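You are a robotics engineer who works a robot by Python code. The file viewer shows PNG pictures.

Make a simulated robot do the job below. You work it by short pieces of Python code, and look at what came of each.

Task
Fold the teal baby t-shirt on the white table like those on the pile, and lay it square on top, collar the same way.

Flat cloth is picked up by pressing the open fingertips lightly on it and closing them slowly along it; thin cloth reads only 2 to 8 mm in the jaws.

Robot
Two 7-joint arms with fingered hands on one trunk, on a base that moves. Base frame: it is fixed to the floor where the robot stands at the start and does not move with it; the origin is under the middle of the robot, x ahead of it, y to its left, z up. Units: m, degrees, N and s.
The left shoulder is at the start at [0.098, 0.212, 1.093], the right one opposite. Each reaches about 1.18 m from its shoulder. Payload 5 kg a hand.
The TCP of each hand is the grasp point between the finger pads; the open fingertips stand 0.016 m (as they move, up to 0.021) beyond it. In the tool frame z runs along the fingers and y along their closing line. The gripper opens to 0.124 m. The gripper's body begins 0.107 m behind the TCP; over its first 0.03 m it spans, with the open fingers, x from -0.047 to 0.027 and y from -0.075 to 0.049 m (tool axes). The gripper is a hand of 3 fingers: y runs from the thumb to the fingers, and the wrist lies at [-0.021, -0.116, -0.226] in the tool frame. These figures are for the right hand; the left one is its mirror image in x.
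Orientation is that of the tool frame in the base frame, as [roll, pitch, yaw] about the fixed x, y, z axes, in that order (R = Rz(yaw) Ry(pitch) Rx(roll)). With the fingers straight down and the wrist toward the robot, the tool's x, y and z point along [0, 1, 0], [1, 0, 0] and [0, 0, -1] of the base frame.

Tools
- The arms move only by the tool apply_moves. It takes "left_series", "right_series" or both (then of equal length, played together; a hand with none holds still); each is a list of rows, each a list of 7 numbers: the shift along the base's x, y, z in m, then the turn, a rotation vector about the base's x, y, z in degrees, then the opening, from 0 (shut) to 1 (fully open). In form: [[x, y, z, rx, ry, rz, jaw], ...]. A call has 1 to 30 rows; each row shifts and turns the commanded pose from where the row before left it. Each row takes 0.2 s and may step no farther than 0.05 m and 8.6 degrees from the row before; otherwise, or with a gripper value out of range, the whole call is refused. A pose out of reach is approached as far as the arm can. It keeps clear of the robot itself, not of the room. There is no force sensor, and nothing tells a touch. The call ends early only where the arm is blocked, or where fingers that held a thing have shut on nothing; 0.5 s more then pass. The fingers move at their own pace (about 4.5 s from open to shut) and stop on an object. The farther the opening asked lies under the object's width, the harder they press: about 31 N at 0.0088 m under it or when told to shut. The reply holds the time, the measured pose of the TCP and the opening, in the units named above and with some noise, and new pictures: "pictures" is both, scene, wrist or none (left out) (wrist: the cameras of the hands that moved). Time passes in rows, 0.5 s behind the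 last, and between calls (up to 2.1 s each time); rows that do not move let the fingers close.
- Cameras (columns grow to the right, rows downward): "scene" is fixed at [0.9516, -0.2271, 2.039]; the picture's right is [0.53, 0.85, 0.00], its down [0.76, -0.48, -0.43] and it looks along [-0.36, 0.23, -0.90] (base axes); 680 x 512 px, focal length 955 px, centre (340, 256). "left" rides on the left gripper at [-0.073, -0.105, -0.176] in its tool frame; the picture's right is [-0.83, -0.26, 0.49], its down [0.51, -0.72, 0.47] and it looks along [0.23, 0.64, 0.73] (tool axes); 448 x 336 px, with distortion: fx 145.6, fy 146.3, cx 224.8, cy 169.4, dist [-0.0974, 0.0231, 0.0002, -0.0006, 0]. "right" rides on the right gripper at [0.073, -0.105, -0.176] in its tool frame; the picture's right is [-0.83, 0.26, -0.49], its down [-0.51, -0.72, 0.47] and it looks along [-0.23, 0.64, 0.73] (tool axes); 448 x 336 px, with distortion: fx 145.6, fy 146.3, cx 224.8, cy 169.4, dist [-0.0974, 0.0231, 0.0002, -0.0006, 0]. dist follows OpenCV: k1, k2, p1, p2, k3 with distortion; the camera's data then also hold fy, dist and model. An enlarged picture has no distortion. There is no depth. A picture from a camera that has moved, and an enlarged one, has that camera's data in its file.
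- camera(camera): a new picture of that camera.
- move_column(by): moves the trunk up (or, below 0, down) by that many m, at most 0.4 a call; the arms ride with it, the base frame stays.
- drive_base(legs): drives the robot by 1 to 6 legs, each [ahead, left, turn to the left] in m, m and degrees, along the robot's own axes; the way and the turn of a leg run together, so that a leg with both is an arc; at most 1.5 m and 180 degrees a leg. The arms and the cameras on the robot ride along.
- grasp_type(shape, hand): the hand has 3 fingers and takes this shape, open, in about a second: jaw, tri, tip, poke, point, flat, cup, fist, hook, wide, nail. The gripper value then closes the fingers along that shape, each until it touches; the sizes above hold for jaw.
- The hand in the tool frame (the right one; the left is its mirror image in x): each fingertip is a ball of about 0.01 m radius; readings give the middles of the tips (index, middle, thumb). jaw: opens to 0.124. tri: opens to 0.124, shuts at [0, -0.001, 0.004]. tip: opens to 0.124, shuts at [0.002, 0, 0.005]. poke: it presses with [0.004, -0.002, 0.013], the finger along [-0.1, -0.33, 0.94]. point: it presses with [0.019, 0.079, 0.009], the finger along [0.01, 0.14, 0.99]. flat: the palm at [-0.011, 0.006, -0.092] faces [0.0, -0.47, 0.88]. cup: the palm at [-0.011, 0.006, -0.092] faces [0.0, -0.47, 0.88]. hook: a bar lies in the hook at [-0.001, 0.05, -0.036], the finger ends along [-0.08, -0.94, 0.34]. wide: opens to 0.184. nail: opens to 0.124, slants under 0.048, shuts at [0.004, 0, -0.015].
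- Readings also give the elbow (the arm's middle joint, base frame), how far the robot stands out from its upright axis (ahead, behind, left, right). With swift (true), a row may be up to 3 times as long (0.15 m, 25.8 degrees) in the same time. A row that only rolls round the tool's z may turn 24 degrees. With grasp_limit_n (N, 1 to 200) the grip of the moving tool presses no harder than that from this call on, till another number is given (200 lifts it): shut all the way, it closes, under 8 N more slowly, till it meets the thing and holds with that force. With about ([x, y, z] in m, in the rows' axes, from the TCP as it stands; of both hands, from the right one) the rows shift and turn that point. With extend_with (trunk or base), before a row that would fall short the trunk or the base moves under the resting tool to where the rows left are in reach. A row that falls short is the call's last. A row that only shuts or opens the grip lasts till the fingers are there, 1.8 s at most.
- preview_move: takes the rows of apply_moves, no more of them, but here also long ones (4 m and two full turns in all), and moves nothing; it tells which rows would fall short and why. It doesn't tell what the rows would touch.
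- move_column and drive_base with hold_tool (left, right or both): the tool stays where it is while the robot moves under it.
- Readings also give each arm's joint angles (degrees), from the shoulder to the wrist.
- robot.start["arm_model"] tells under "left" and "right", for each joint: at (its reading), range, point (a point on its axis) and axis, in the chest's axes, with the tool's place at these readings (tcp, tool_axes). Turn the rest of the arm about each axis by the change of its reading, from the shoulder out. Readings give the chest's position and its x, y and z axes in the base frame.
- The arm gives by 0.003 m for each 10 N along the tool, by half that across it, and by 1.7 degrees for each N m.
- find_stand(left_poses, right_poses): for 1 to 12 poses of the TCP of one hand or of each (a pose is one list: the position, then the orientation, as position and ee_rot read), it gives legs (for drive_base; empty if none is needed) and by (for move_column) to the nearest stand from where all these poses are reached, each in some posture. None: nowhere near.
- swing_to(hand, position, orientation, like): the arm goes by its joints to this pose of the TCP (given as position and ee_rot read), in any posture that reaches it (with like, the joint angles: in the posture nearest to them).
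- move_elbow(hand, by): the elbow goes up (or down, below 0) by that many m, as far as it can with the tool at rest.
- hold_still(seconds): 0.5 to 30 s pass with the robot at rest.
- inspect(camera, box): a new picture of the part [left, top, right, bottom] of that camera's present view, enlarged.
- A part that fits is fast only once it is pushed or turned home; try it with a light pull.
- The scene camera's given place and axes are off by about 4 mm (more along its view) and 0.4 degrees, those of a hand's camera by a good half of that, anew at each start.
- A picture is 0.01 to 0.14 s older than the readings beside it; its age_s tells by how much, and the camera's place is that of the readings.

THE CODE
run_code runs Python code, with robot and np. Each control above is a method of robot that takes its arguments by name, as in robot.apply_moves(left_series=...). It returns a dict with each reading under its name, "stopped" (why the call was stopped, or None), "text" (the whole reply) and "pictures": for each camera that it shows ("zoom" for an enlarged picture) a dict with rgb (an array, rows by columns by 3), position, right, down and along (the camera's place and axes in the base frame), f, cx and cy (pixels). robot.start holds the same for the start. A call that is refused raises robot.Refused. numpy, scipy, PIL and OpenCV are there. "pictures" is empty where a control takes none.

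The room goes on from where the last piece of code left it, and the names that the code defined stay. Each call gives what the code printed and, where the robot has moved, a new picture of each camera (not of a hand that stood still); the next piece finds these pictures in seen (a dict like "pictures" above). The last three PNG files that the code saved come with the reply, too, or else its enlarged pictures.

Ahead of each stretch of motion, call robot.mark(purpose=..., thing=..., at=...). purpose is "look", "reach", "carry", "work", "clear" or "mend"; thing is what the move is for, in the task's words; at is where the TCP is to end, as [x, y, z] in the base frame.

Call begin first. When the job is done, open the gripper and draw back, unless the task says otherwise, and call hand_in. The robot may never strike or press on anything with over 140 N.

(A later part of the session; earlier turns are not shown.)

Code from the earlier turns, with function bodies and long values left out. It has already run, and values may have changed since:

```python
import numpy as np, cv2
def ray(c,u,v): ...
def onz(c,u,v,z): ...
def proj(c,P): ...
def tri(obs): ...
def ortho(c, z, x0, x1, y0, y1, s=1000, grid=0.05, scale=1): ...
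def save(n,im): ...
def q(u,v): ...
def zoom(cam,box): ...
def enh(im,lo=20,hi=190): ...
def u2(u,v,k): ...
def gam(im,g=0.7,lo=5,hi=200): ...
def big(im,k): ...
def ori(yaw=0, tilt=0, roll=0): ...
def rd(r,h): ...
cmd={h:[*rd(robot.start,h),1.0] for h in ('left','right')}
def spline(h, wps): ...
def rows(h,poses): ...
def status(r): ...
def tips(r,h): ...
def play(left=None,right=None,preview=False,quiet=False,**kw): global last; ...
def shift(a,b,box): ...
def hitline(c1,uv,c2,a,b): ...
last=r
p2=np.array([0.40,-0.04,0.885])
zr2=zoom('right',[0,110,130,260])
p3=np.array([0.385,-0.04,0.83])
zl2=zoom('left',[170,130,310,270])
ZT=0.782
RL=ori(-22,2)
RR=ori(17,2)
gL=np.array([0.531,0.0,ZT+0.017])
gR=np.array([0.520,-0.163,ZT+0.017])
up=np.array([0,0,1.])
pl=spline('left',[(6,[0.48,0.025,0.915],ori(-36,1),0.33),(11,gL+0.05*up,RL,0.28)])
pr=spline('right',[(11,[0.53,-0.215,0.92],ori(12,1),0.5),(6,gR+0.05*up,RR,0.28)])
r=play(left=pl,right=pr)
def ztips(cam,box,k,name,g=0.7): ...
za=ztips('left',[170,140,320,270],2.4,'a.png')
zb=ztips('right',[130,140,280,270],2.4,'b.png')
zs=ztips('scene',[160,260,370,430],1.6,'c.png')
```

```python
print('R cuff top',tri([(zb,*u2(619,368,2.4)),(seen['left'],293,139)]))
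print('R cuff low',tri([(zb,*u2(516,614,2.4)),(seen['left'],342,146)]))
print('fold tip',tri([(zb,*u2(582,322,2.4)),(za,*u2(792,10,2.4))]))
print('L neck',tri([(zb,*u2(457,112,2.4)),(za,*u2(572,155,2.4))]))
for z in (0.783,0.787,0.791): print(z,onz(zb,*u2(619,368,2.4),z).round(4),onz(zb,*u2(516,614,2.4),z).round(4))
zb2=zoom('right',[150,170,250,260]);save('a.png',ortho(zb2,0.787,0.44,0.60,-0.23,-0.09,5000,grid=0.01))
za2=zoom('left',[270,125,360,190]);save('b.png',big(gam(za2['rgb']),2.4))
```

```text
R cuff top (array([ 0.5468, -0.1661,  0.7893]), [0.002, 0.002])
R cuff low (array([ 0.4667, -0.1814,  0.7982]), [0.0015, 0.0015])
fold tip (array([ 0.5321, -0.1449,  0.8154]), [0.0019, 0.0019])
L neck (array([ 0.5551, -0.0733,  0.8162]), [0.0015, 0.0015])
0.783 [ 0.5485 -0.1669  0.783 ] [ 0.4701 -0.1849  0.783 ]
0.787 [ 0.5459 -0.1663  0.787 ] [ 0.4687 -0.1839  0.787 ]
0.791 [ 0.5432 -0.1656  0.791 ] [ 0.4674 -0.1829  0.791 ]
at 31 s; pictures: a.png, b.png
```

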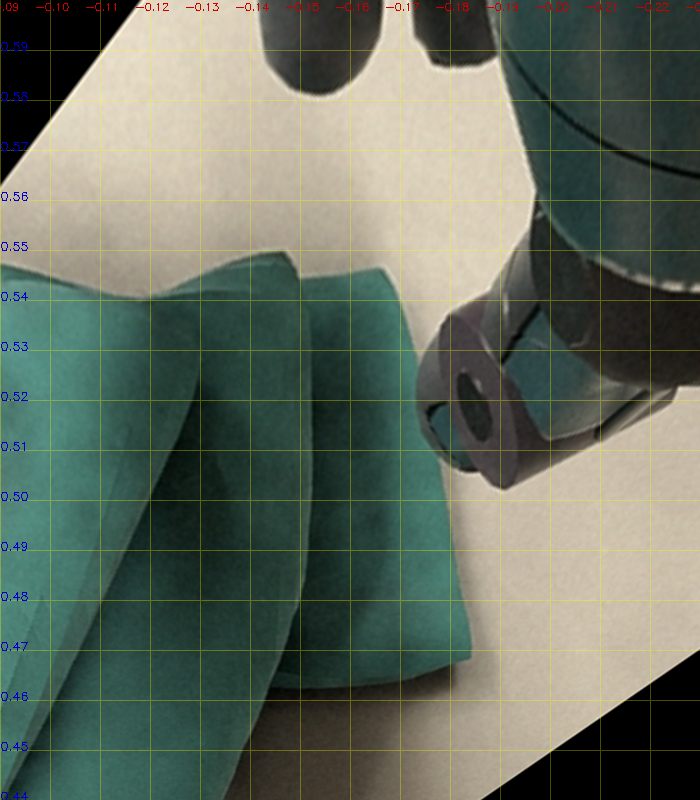

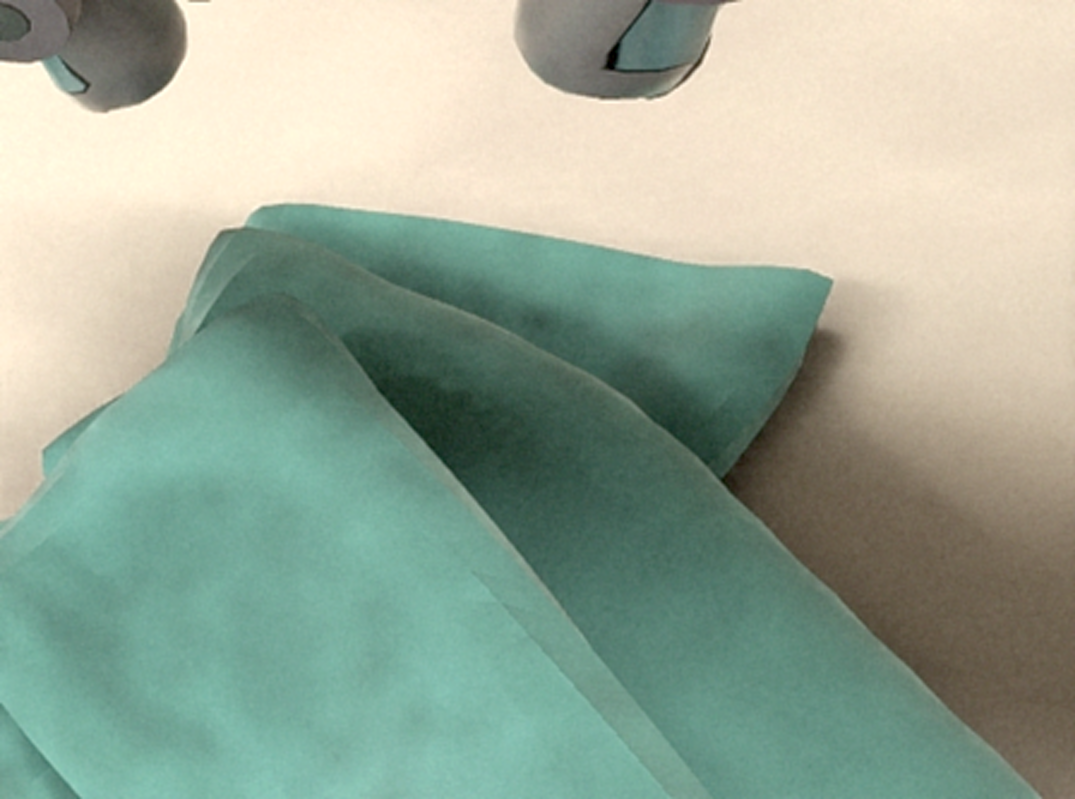

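```python
RR=ori(5,2);gR=np.array([0.517,-0.1685,0.799]);gL=np.array([0.533,-0.002,0.799])
robot.mark(purpose='reach',thing='shoulders of the teal baby t-shirt',at=gL.tolist())
r=play(left=spline('left',[(3,gL+0.022*up,RL,.28),(4,gL,RL,.28)]),right=spline('right',[(3,gR+0.025*up,RR,.28),(4,gR,RR,.28)]))
def avg(n=5):
    rs=[robot.camera(camera='scene') for i in range(n)]
    return rs
rs=avg(3);print(rs[0].keys())
print(tips(r,'left'),tips(r,'right'))
za=ztips('left',[190,140,340,250],2.4,'a.png');zb=ztips('right',[110,130,260,250],2.4,'b.png')
```

```text
t 32.5 stopped None
left [ 0.5324 -0.0014  0.7996] err mm [-0.6  0.6  0.6] deg 0.1 grip 0.0348 elbow [0.431, 0.4592, 1.222] q [91.8, 34.8, -119.3, 119.9, 15.4, -60.6, 93.7]
right [ 0.5177 -0.1689  0.7989] err mm [ 0.7 -0.4 -0.1] deg 0.1 grip 0.034 elbow [0.1141, -0.541, 0.998] q [24.1, 46.3, -41.4, 126.4, 9.7, -70.9, 51.6]
dict_keys(['stopped', 'text', 'taken', 'pictures'])
[[ 0.5544 -0.0196  0.796 ]
 [ 0.5634  0.0023  0.7956]
 [ 0.5071  0.0094  0.7956]] [[ 0.544  -0.1585  0.7949]
 [ 0.5465 -0.183   0.7953]
 [ 0.4893 -0.1713  0.794 ]]
at 33 s; pictures: scene, right, left, a.png, b.png
```

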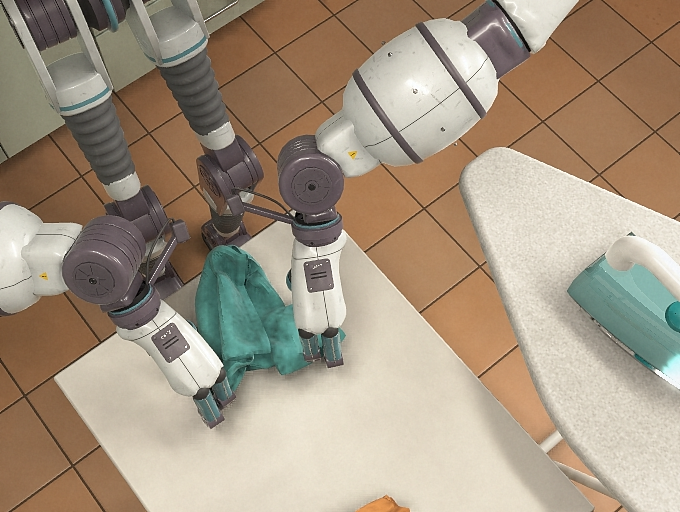

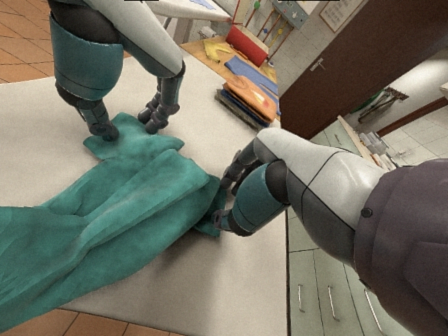

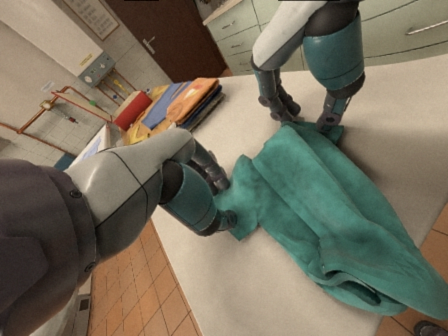

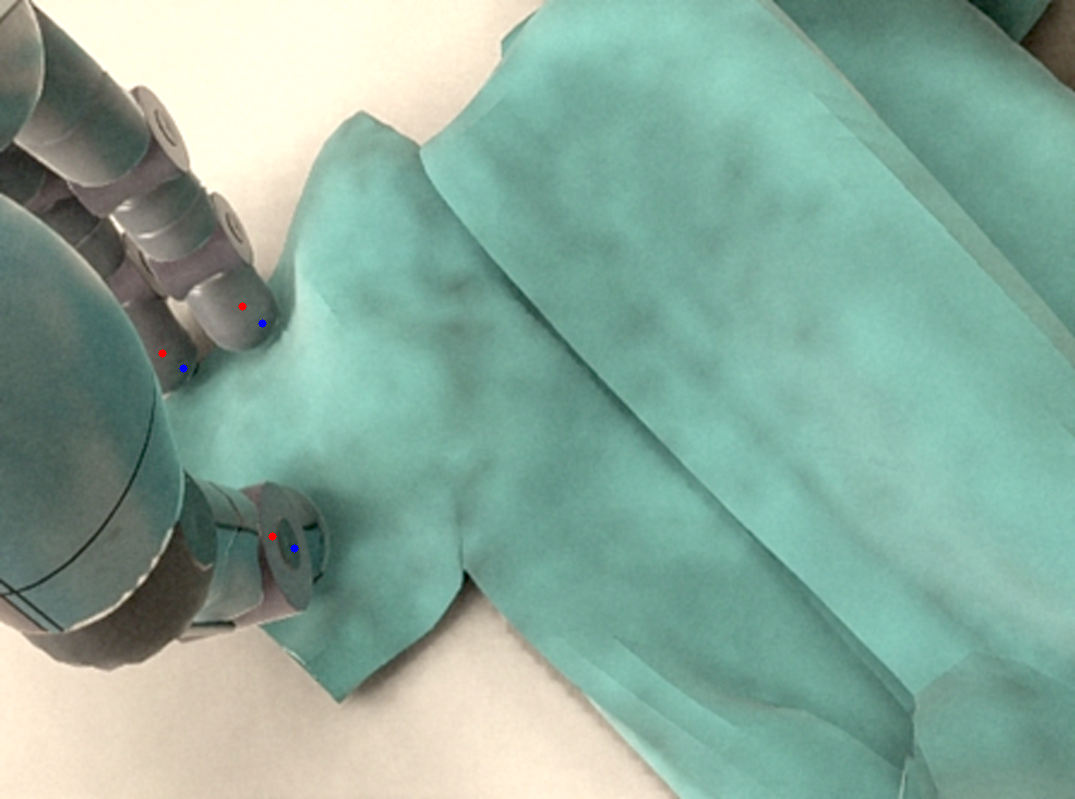

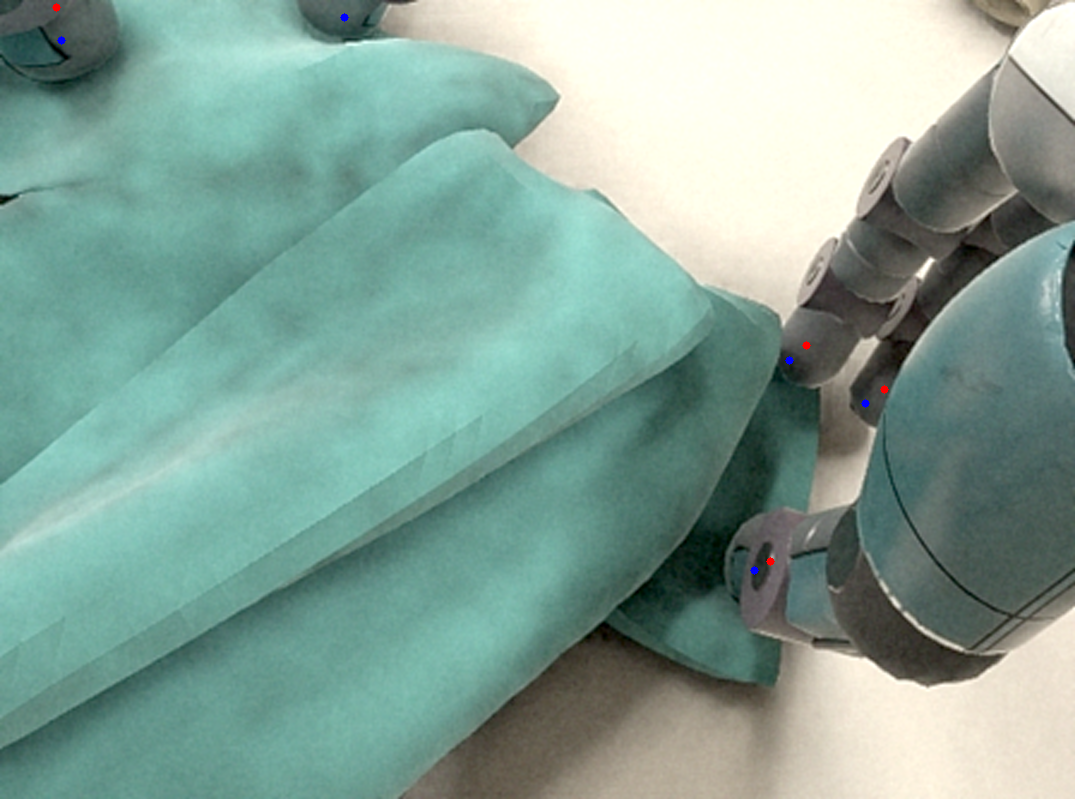

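```python
gL[2]=0.7972;gR[2]=0.796
r=play(left=spline('left',[(2,gL,RL,.28)]),right=spline('right',[(2,gR,RR,.28)]))
print(tips(r,'left'),tips(r,'right'),r['left_fingertips'],r['right_fingertips'])
za=ztips('left',[260,85,360,150],2.4,'a.png');zb=ztips('right',[75,95,190,165],2.4,'b.png')
```

```text
t 33.4 stopped None
left [ 0.532  -0.0018  0.7991] err mm [-1.   0.2  1.9] deg 0.3 grip 0.035 elbow [0.431, 0.4592, 1.222] q [91.8, 34.8, -119.3, 119.9, 15.6, -60.5, 93.7]
right [ 0.5168 -0.1689  0.7964] err mm [-0.2 -0.4  0.4] deg 0.1 grip 0.034 elbow [0.113, -0.5411, 0.9979] q [24.0, 46.2, -41.4, 126.2, 9.5, -70.6, 51.7]
[[ 0.554  -0.02    0.7954]
 [ 0.563   0.0019  0.795 ]
 [ 0.5067  0.009   0.7952]] [[ 0.5431 -0.1584  0.7924]
 [ 0.5456 -0.1829  0.7928]
 [ 0.4884 -0.1713  0.7915]] [[-0.0086, 0.0271, 0.0045], [0.015, 0.0272, 0.0049], [0.0005, -0.0276, 0.0031]] [[0.0081, 0.027, 0.0049], [-0.0165, 0.0273, 0.0046], [0.0001, -0.0287, 0.0039]]
at 33 s; pictures: scene, a.png, b.png
```

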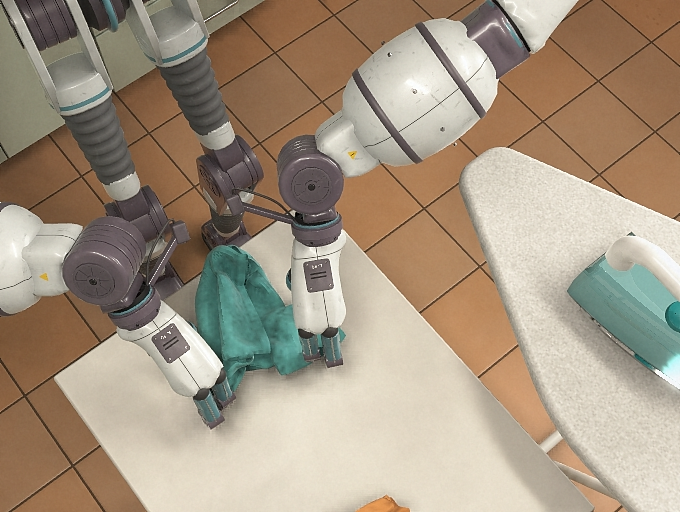

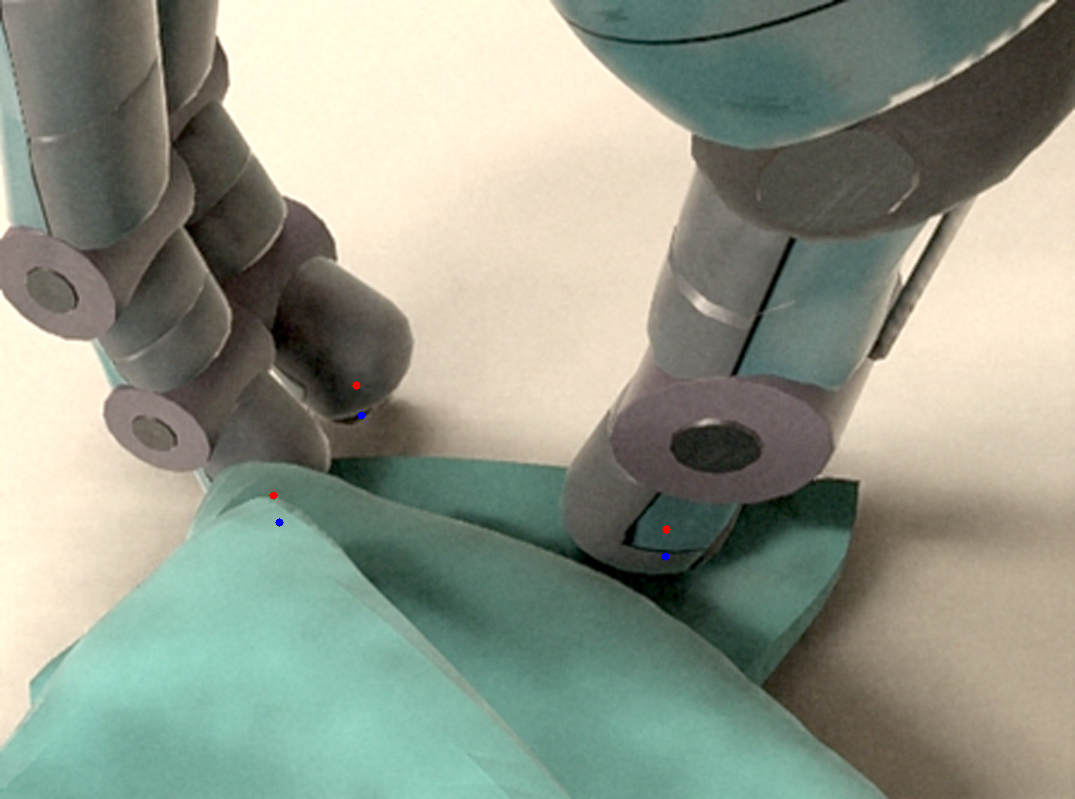

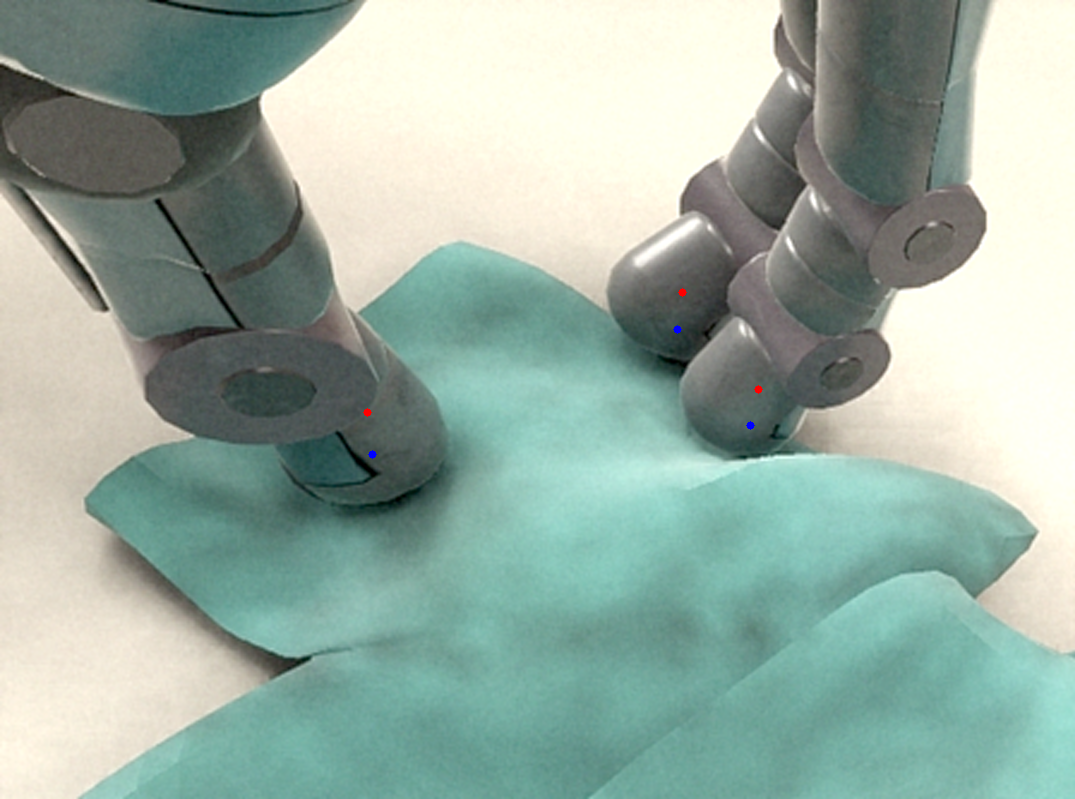

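```python
gL[2]=0.798;gR[2]=0.795
r=play(left=spline('left',[(1,gL,RL,.26),(8,gL,RL,0.0),(3,gL,RL,0)]),right=spline('right',[(1,gR,RR,.26),(8,gR,RR,0),(3,gR,RR,0)]))
robot.mark(purpose='work',thing='teal baby t-shirt: lift by the shoulders',at=[0.56,0.02,0.85])
r=play(left=spline('left',[(5,gL+[0.01,0.012,0.045],RL,0)]),right=spline('right',[(5,gR+[0.015,-0.02,0.045],RR,0)]))
za=zoom('left',[180,85,380,260]);save('a.png',big(gam(za['rgb']),2.4));zb=zoom('right',[60,90,260,260]);save('b.png',big(gam(zb['rgb']),2.4))
```

```text
t 36.5 stopped None
left [ 0.5325 -0.0012  0.7985] err mm [-0.5  0.8  0.5] deg 0.1 grip 0.0042 elbow [0.4299, 0.4599, 1.221] q [91.7, 34.9, -119.3, 119.9, 15.2, -60.6, 93.8]
right [ 0.517  -0.1688  0.7948] err mm [ 0.  -0.3 -0.2] deg 0.1 grip 0.0022 elbow [0.112, -0.5411, 0.9969] q [23.9, 46.2, -41.4, 126.0, 9.4, -70.4, 51.7]
time_s: 38.1
left_position: [0.5411, 0.0074, 0.8347]
left_ee_rot: [178.1, 0.0, 67.9]
left_grip_width: 0.0024
left_shape: jaw
left_fingertips: [[-0.0037, 0.0126, 0.0054], [0.0156, 0.0084, 0.0037], [0.0023, -0.0065, 0.0017]]
left_joint angles: [95.5, 36.7, -118.7, 122.5, 19.0, -60.5, 91.9]
left_elbow: [0.4291, 0.4731, 1.249]
right_position: [0.5284, -0.1849, 0.8312]
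right_ee_rot: [178.0, 0.1, 95.1]
right_grip_width: 0.0
right_shape: jaw
right_fingertips: [[0.0089, 0.0018, 0.0024], [-0.0163, 0.0074, 0.0039], [-0.0031, 0.0072, -0.0016]]
right_joint angles: [26.4, 48.8, -39.7, 128.2, 14.1, -72.3, 51.1]
right_elbow: [0.1251, -0.5559, 1.016]
left joints allow a turn about the tool's z of: [60.0, -100.0]
right joints allow a turn about the tool's z of: [90.0, -250.0]
trunk travel left (down, up): [-0.522, 0.042]
robot x, y, heading: [0.0002, 0.0016, 0.1]
stands out: [0.61, 0.26, 0.56, 0.65]
chest position: [0.0177, -0.0002, 1.3436]
chest axes: [[0.9619, 0.0001, -0.2733], [0.0, 1.0, 0.0001], [0.2733, -0.0001, 0.9619]]
stopped in row 4 (right hand): the held thing left the tool; the commanded pose is now the measured one
t 38.1 stopped stopped in row 4 (right hand): the held thing left the tool; the commanded pose is now the measured one
left [0.5411 0.0074 0.8347] err mm [0. 0. 0.] deg 0.0 grip 0.0024 elbow [0.4291, 0.4731, 1.249] q [95.5, 36.7, -118.7, 122.5, 19.0, -60.5, 91.9]
right [ 0.5284 -0.1849  0.8312] err mm [0. 0. 0.] deg 0.0 grip 0.0 elbow [0.1251, -0.5559, 1.016] q [26.4, 48.8, -39.7, 128.2, 14.1, -72.3, 51.1]
at 39 s; pictures: scene, right, left, a.png, b.png
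```

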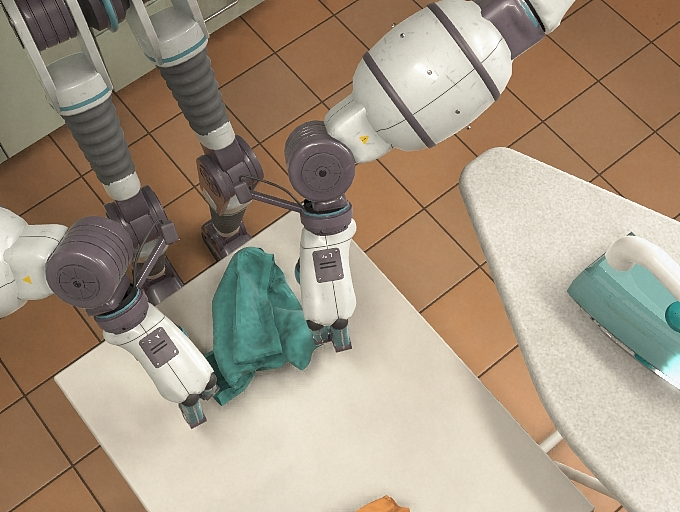

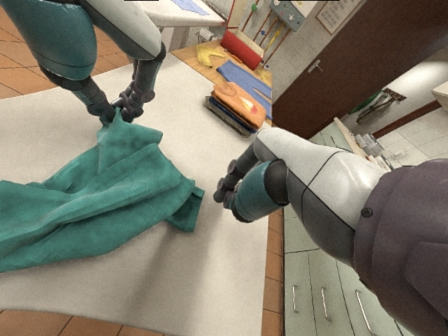

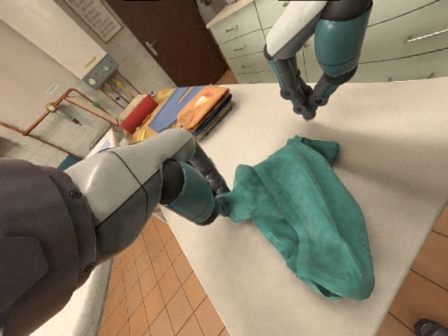

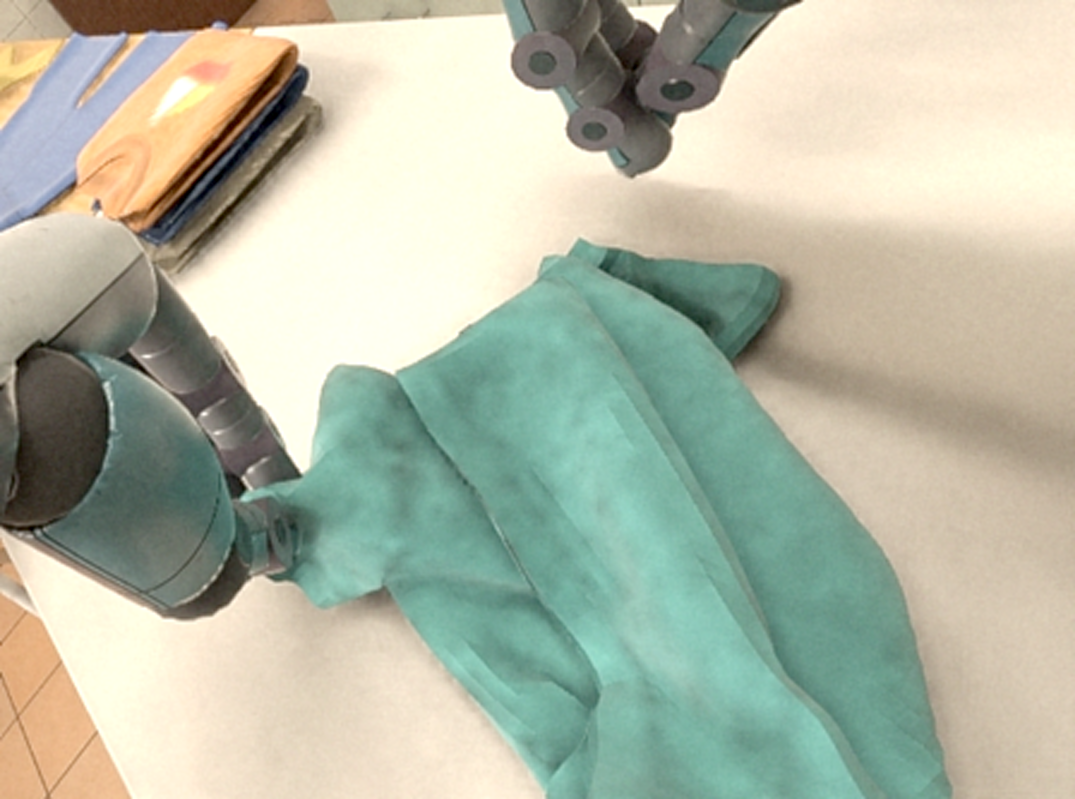

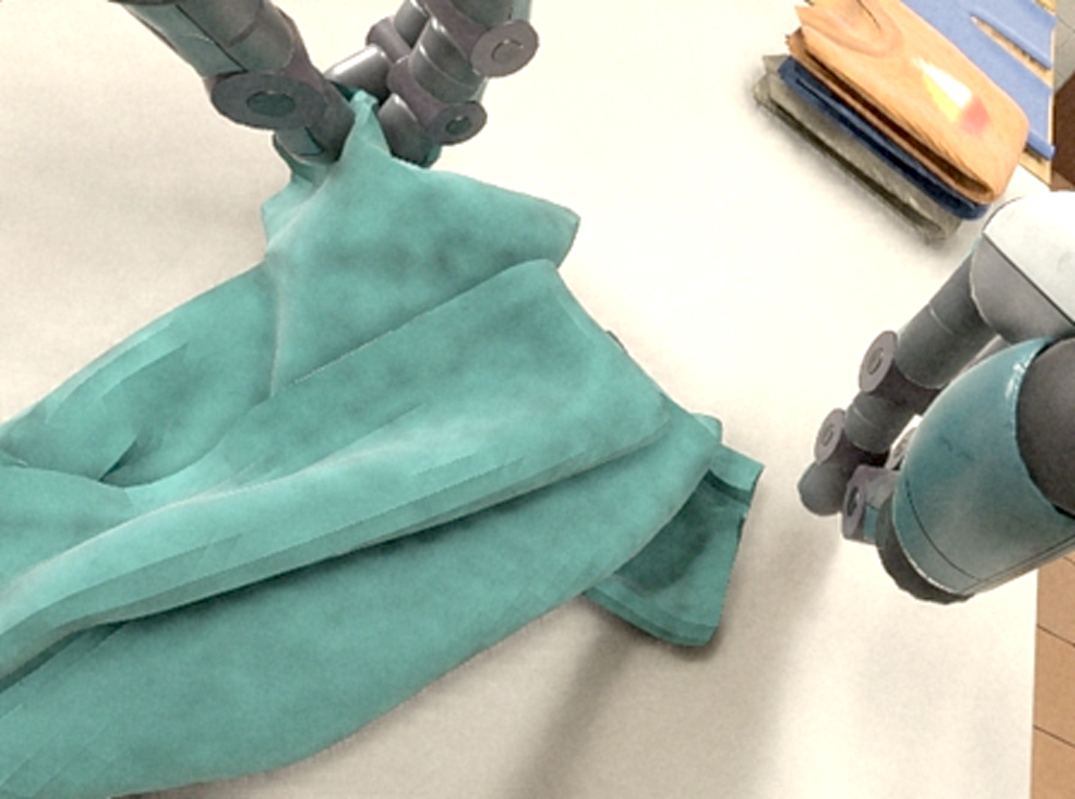

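```python
zb=zoom('right',[140,150,230,245]);save('a.png',big(gam(zb['rgb']),2.4))
za=zoom('left',[275,120,355,180]);save('b.png',big(gam(za['rgb']),2.4))
zs=zoom('scene',[190,320,300,415]);save('c.png',big(gam(zs['rgb']),1.6))
```

```text
at 39 s; pictures: a.png, b.png, c.png
```

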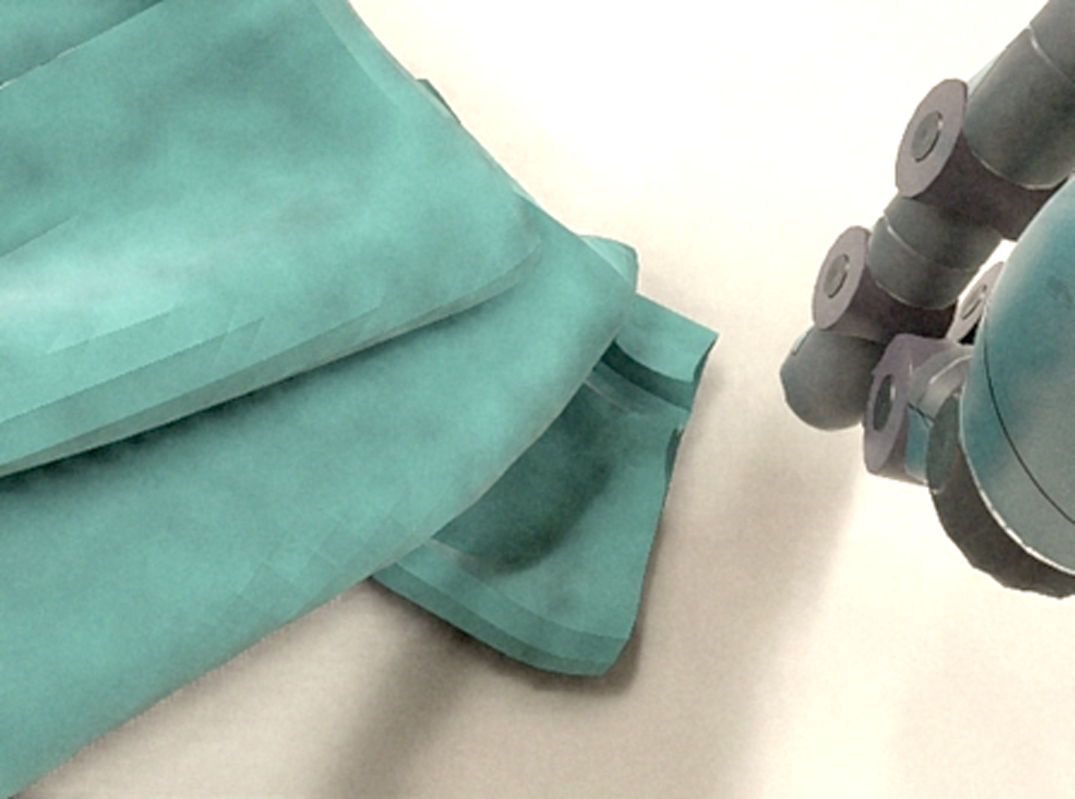

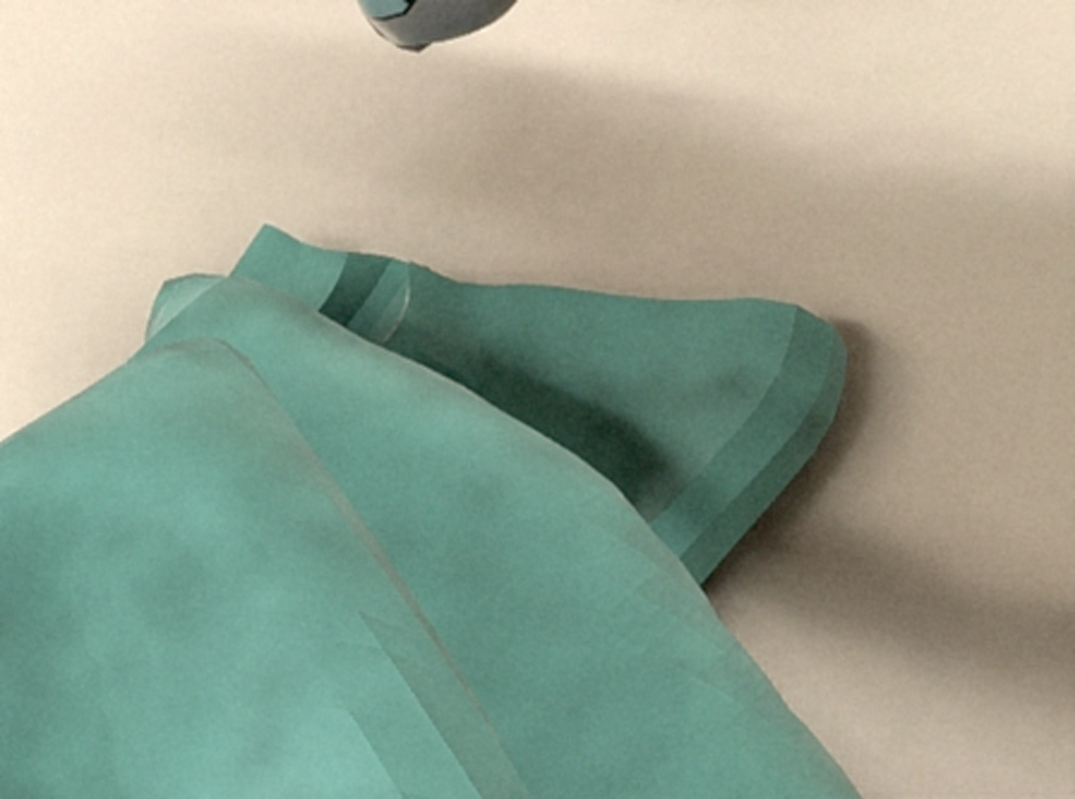

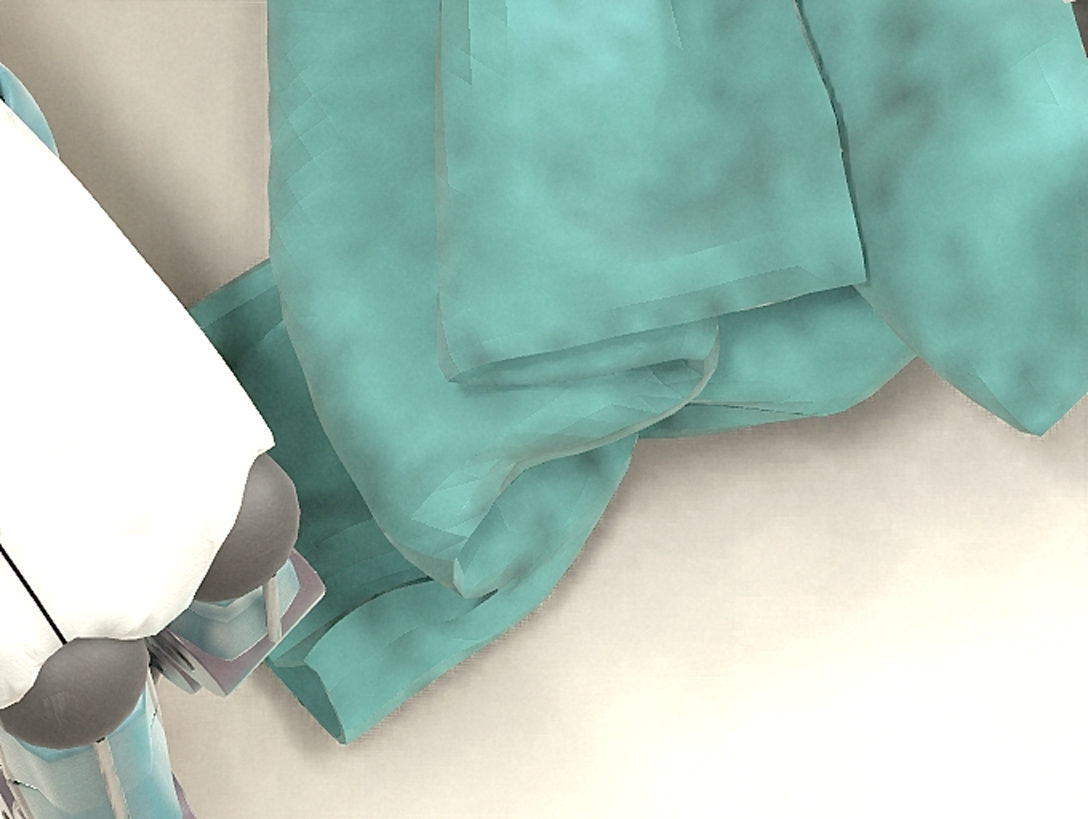

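```python
print('cuff top',tri([(zb,*u2(718,334,2.4)),(za,*u2(267,224,2.4)),(zs,*u2(345,743,1.6))]))
print('cuff low',tri([(zb,*u2(612,668,2.4)),(za,*u2(845,345,2.4))]))
print('fold tip',tri([(zb,*u2(632,252,2.4)),(za,*u2(165,280,2.4)),(zs,*u2(465,595,1.6))]))
for uv in [(590,375),(510,465),(420,545)]:
    print('fold edge',hitline(zb,u2(*uv,2.4),zs,u2(385,530,1.6),u2(272,250,1.6)))
save('a.png',ortho(zb,0.786,0.44,0.60,-0.21,-0.07,5000,grid=0.01))
save('b.png',ortho(zs,0.80,0.44,0.60,-0.21,-0.07,5000,grid=0.01))
```

```text
cuff top (array([ 0.5505, -0.1612,  0.7889]), [0.0025, 0.0021, 0.0009])
cuff low (array([ 0.4799, -0.1714,  0.7886]), [0.001, 0.001])
fold tip (array([ 0.5448, -0.1353,  0.8067]), [0.0031, 0.0026, 0.0008])
fold edge [ 0.5001 -0.1369  0.8343]
fold edge [ 0.4835 -0.1343  0.8292]
fold edge [ 0.5302 -0.1379  0.6337]
at 39 s; pictures: a.png, b.png
```

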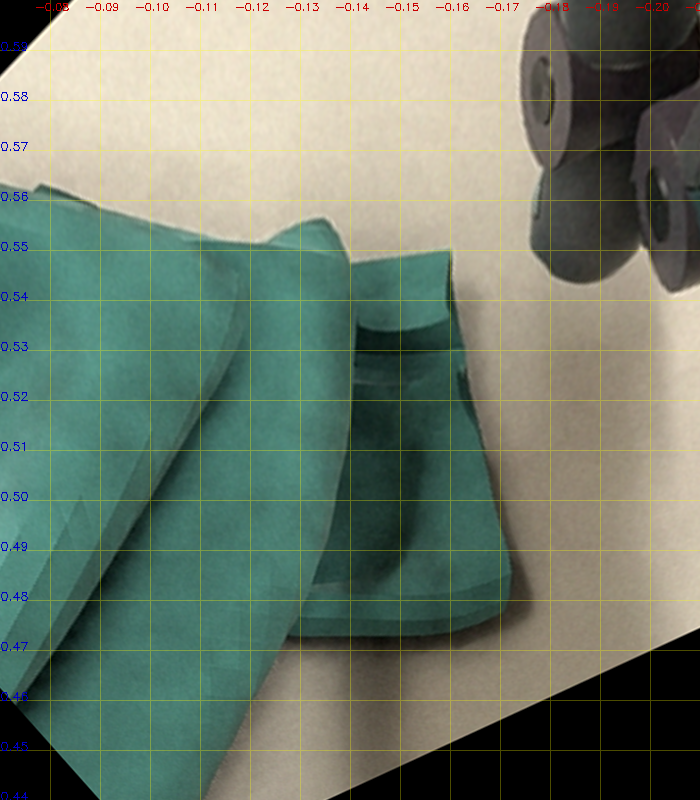

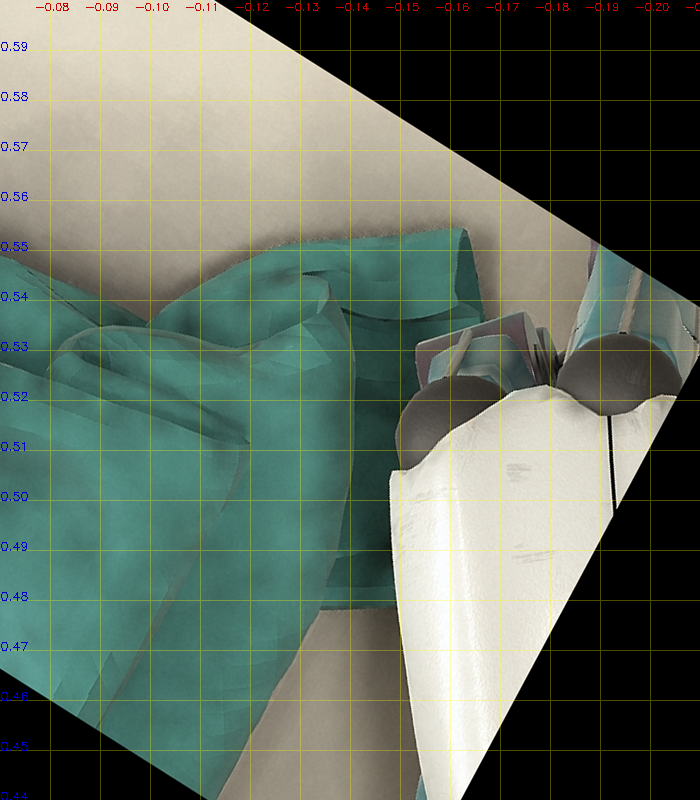

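```python
gR=np.array([0.517,-0.159,0.7945]);RR=ori(5,2)
robot.mark(purpose='mend',thing='teal baby t-shirt: pin the right sleeve and draw the pleats open',at=gR.tolist())
pr=spline('right',[(5,gR+[0,-0.008,0.025],RR,.26),(4,gR,RR,.26)])
pl=[tuple(cmd['left'])]*9+spline('left',[(9,[0.565,0.095,0.835],ori(-22,2),0)])
r=play(left=pl,right=pr)
zs=zoom('scene',[170,220,400,430]);save('a.png',big(gam(zs['rgb']),1.6))
save('b.png',ortho(zs,0.79,0.35,0.65,-0.22,0.14,2800,grid=0.02))
```

```text
t 42.6 stopped None
left [0.5647 0.0953 0.8349] err mm [-0.3  0.3 -0.1] deg 0.1 grip 0.0024 elbow [0.382, 0.539, 1.274] q [98.6, 46.8, -121.7, 122.1, 18.8, -51.1, 86.9]
right [ 0.517  -0.1588  0.7946] err mm [0.  0.2 0.1] deg 0.1 grip 0.033 elbow [0.116, -0.533, 0.991] q [24.4, 45.1, -42.1, 126.1, 8.7, -71.5, 51.8]
at 43 s; pictures: scene, right, left, a.png, b.png
```

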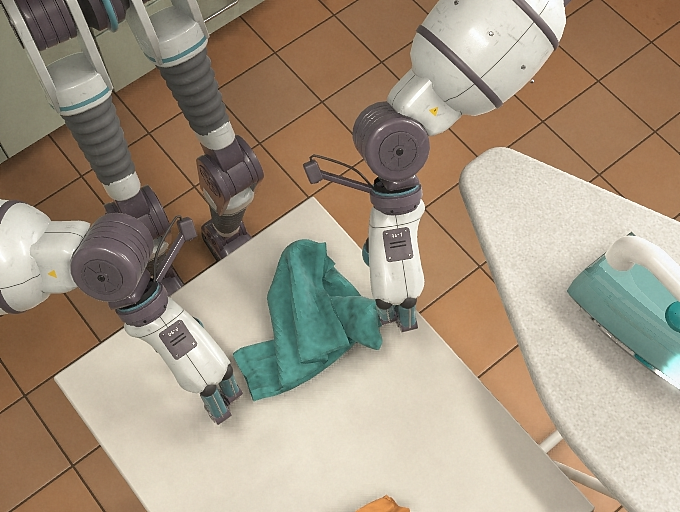

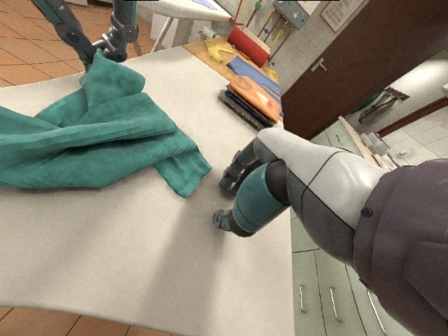

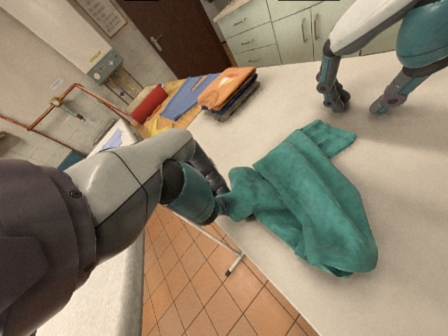

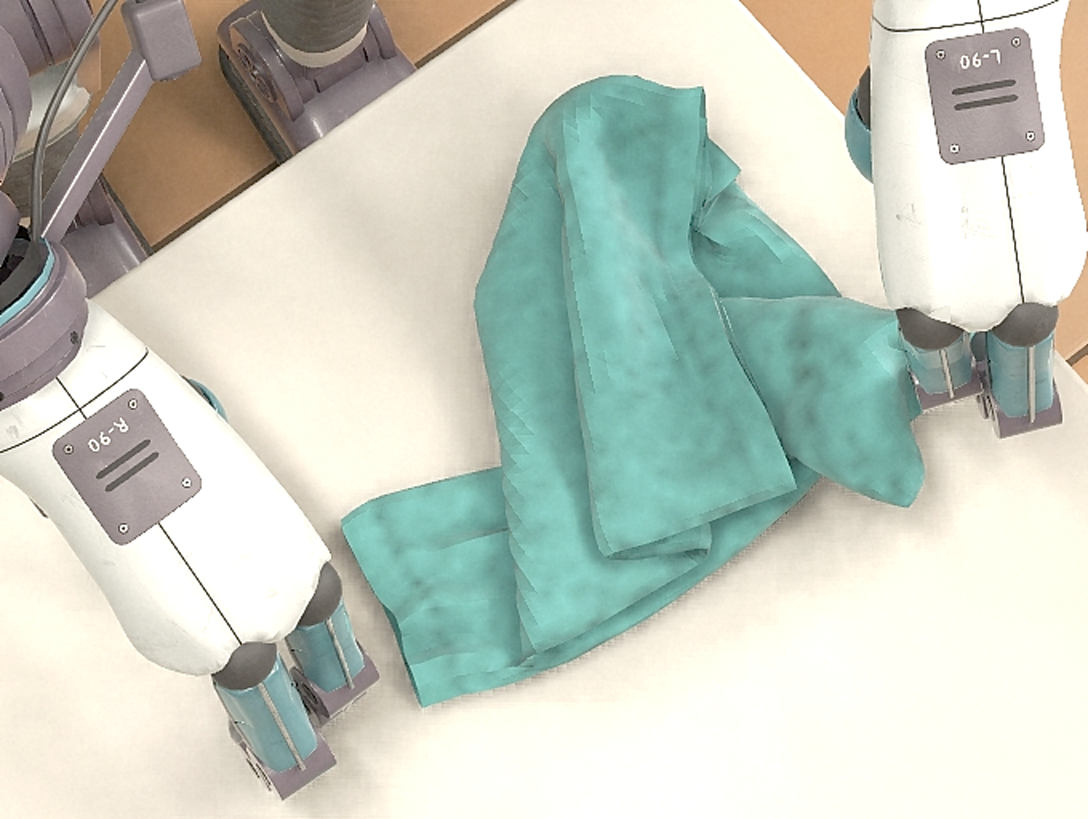

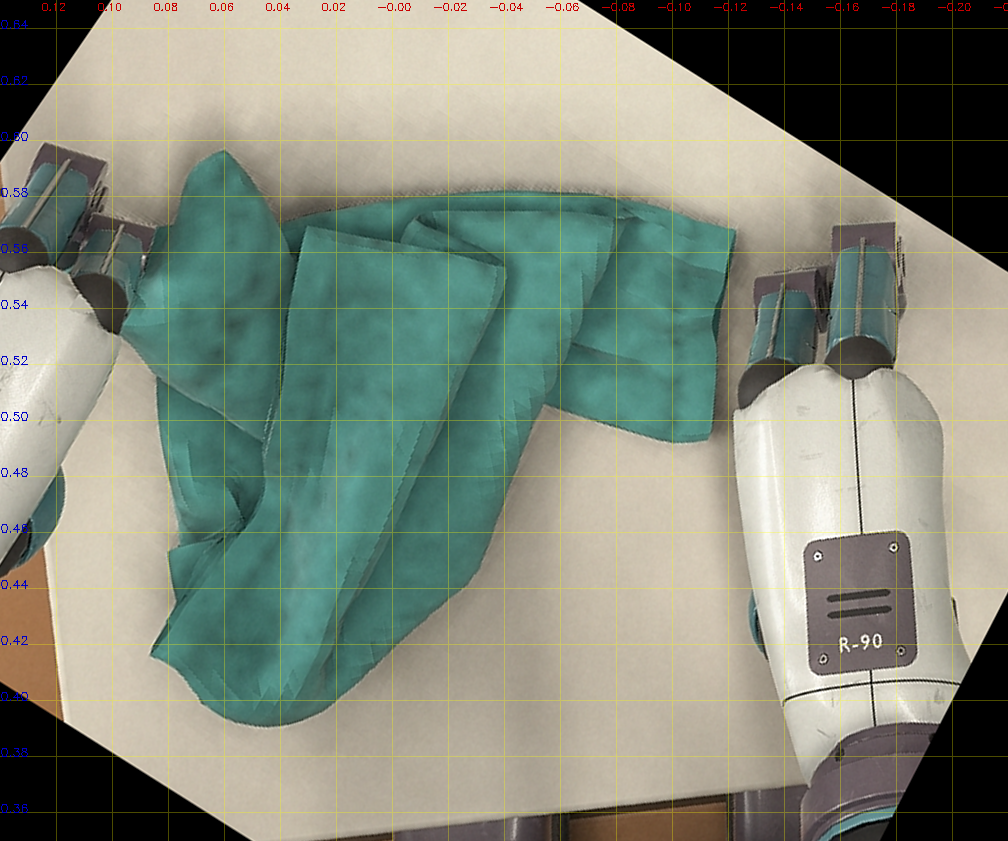

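```python
zb=zoom('right',[90,90,240,210]);save('a.png',big(gam(zb['rgb']),2.4))
save('b.png',ortho(zb,0.786,0.46,0.62,-0.16,-0.02,5000,grid=0.01))
za=zoom('left',[220,105,375,230]);save('c.png',big(gam(za['rgb']),2.4))
```

```text
at 43 s; pictures: a.png, b.png, c.png
```

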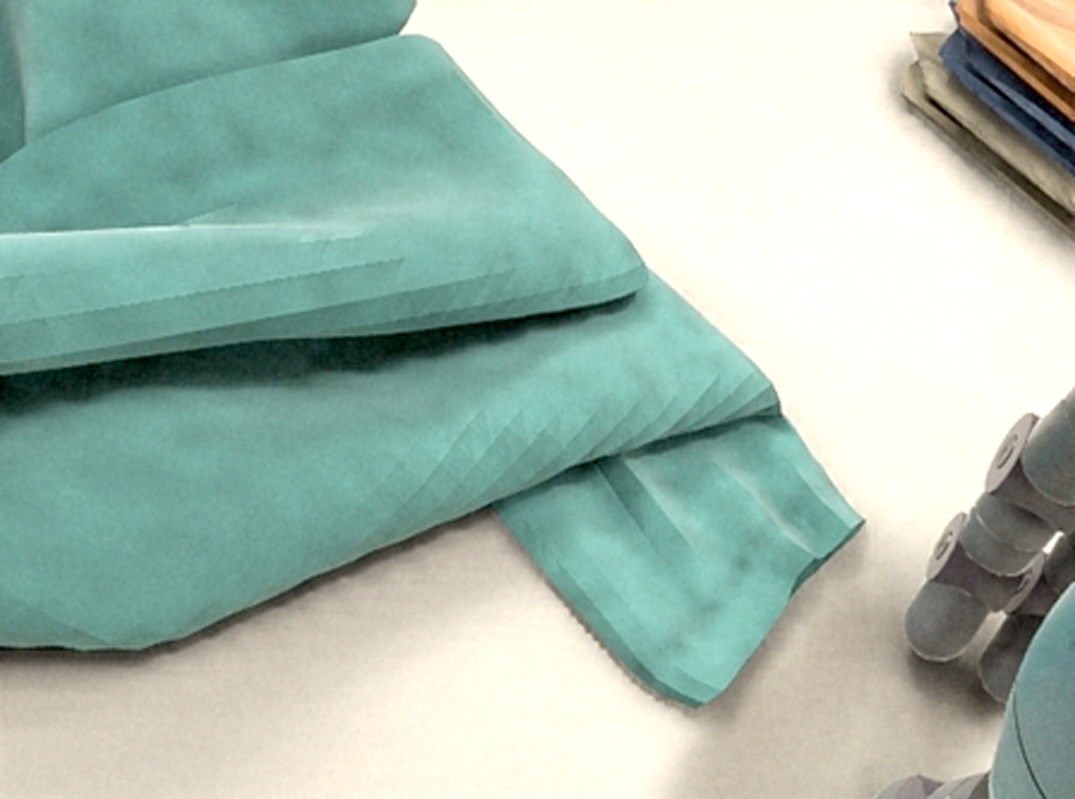

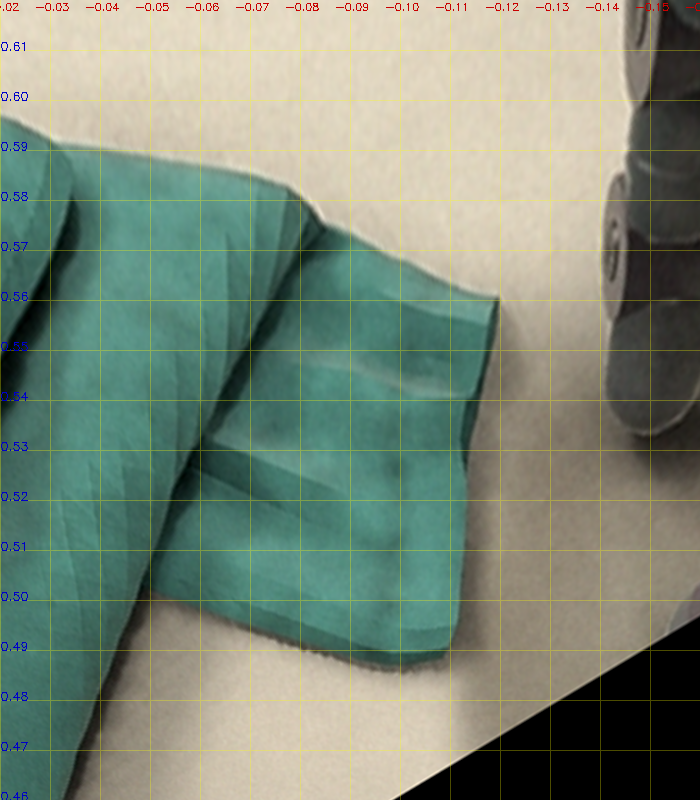

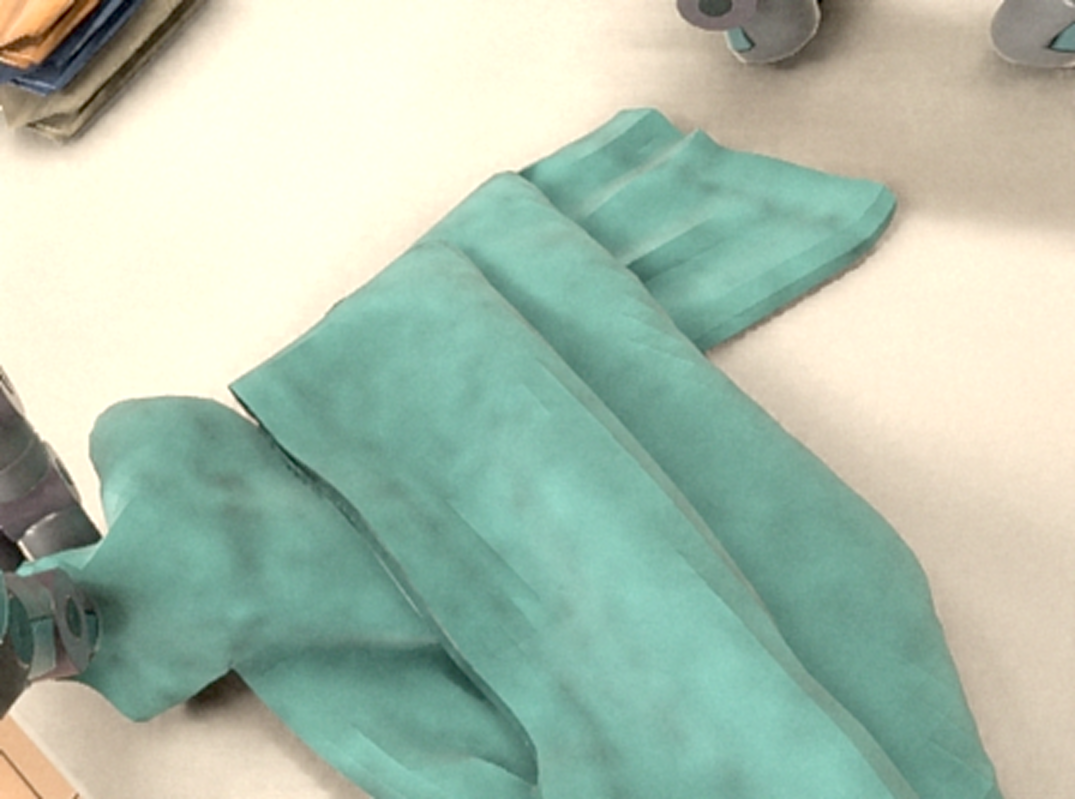

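```python
gR=np.array([0.534,-0.091,0.7935]);RR=ori(-12,2)
robot.mark(purpose='mend',thing='right sleeve of the teal baby t-shirt: grip anew',at=gR.tolist())
pr=spline('right',[(3,[0.52,-0.145,0.822],ori(2,2),.29),(4,gR+[0,-0.006,0.026],RR,.3),(4,gR,RR,.3)])
play(right=pr,preview=True)
r=play(right=pr)
print(tips(r,'right'))
zb=ztips('right',[150,140,270,250],2.4,'a.png');za=ztips('left',[250,90,370,170],2.4,'b.png')
```

```text
right rows 11 max step 0.016 4.7
every row is in reach
right fingertips at the last pose, as now bent (base frame): [[0.561, -0.087, 0.789], [0.556, -0.111, 0.789], [0.508, -0.085, 0.79]]
t 45.3 stopped None
left [0.5642 0.0951 0.8351] err mm [-0.8  0.1  0.1] deg 0.1 grip 0.0024 elbow [0.3821, 0.5389, 1.2751] q [98.5, 46.7, -121.7, 122.0, 18.8, -51.1, 86.9]
right [ 0.534  -0.0905  0.796 ] err mm [0.  0.5 2.5] deg 0.1 grip 0.036 elbow [0.1461, -0.432, 0.9259] q [27.3, 30.4, -45.4, 122.4, -4.9, -88.6, 62.5]
[[ 0.5627 -0.0871  0.7923]
 [ 0.5583 -0.1115  0.7924]
 [ 0.5056 -0.0857  0.7904]]
at 45 s; pictures: scene, right, a.png, b.png
```

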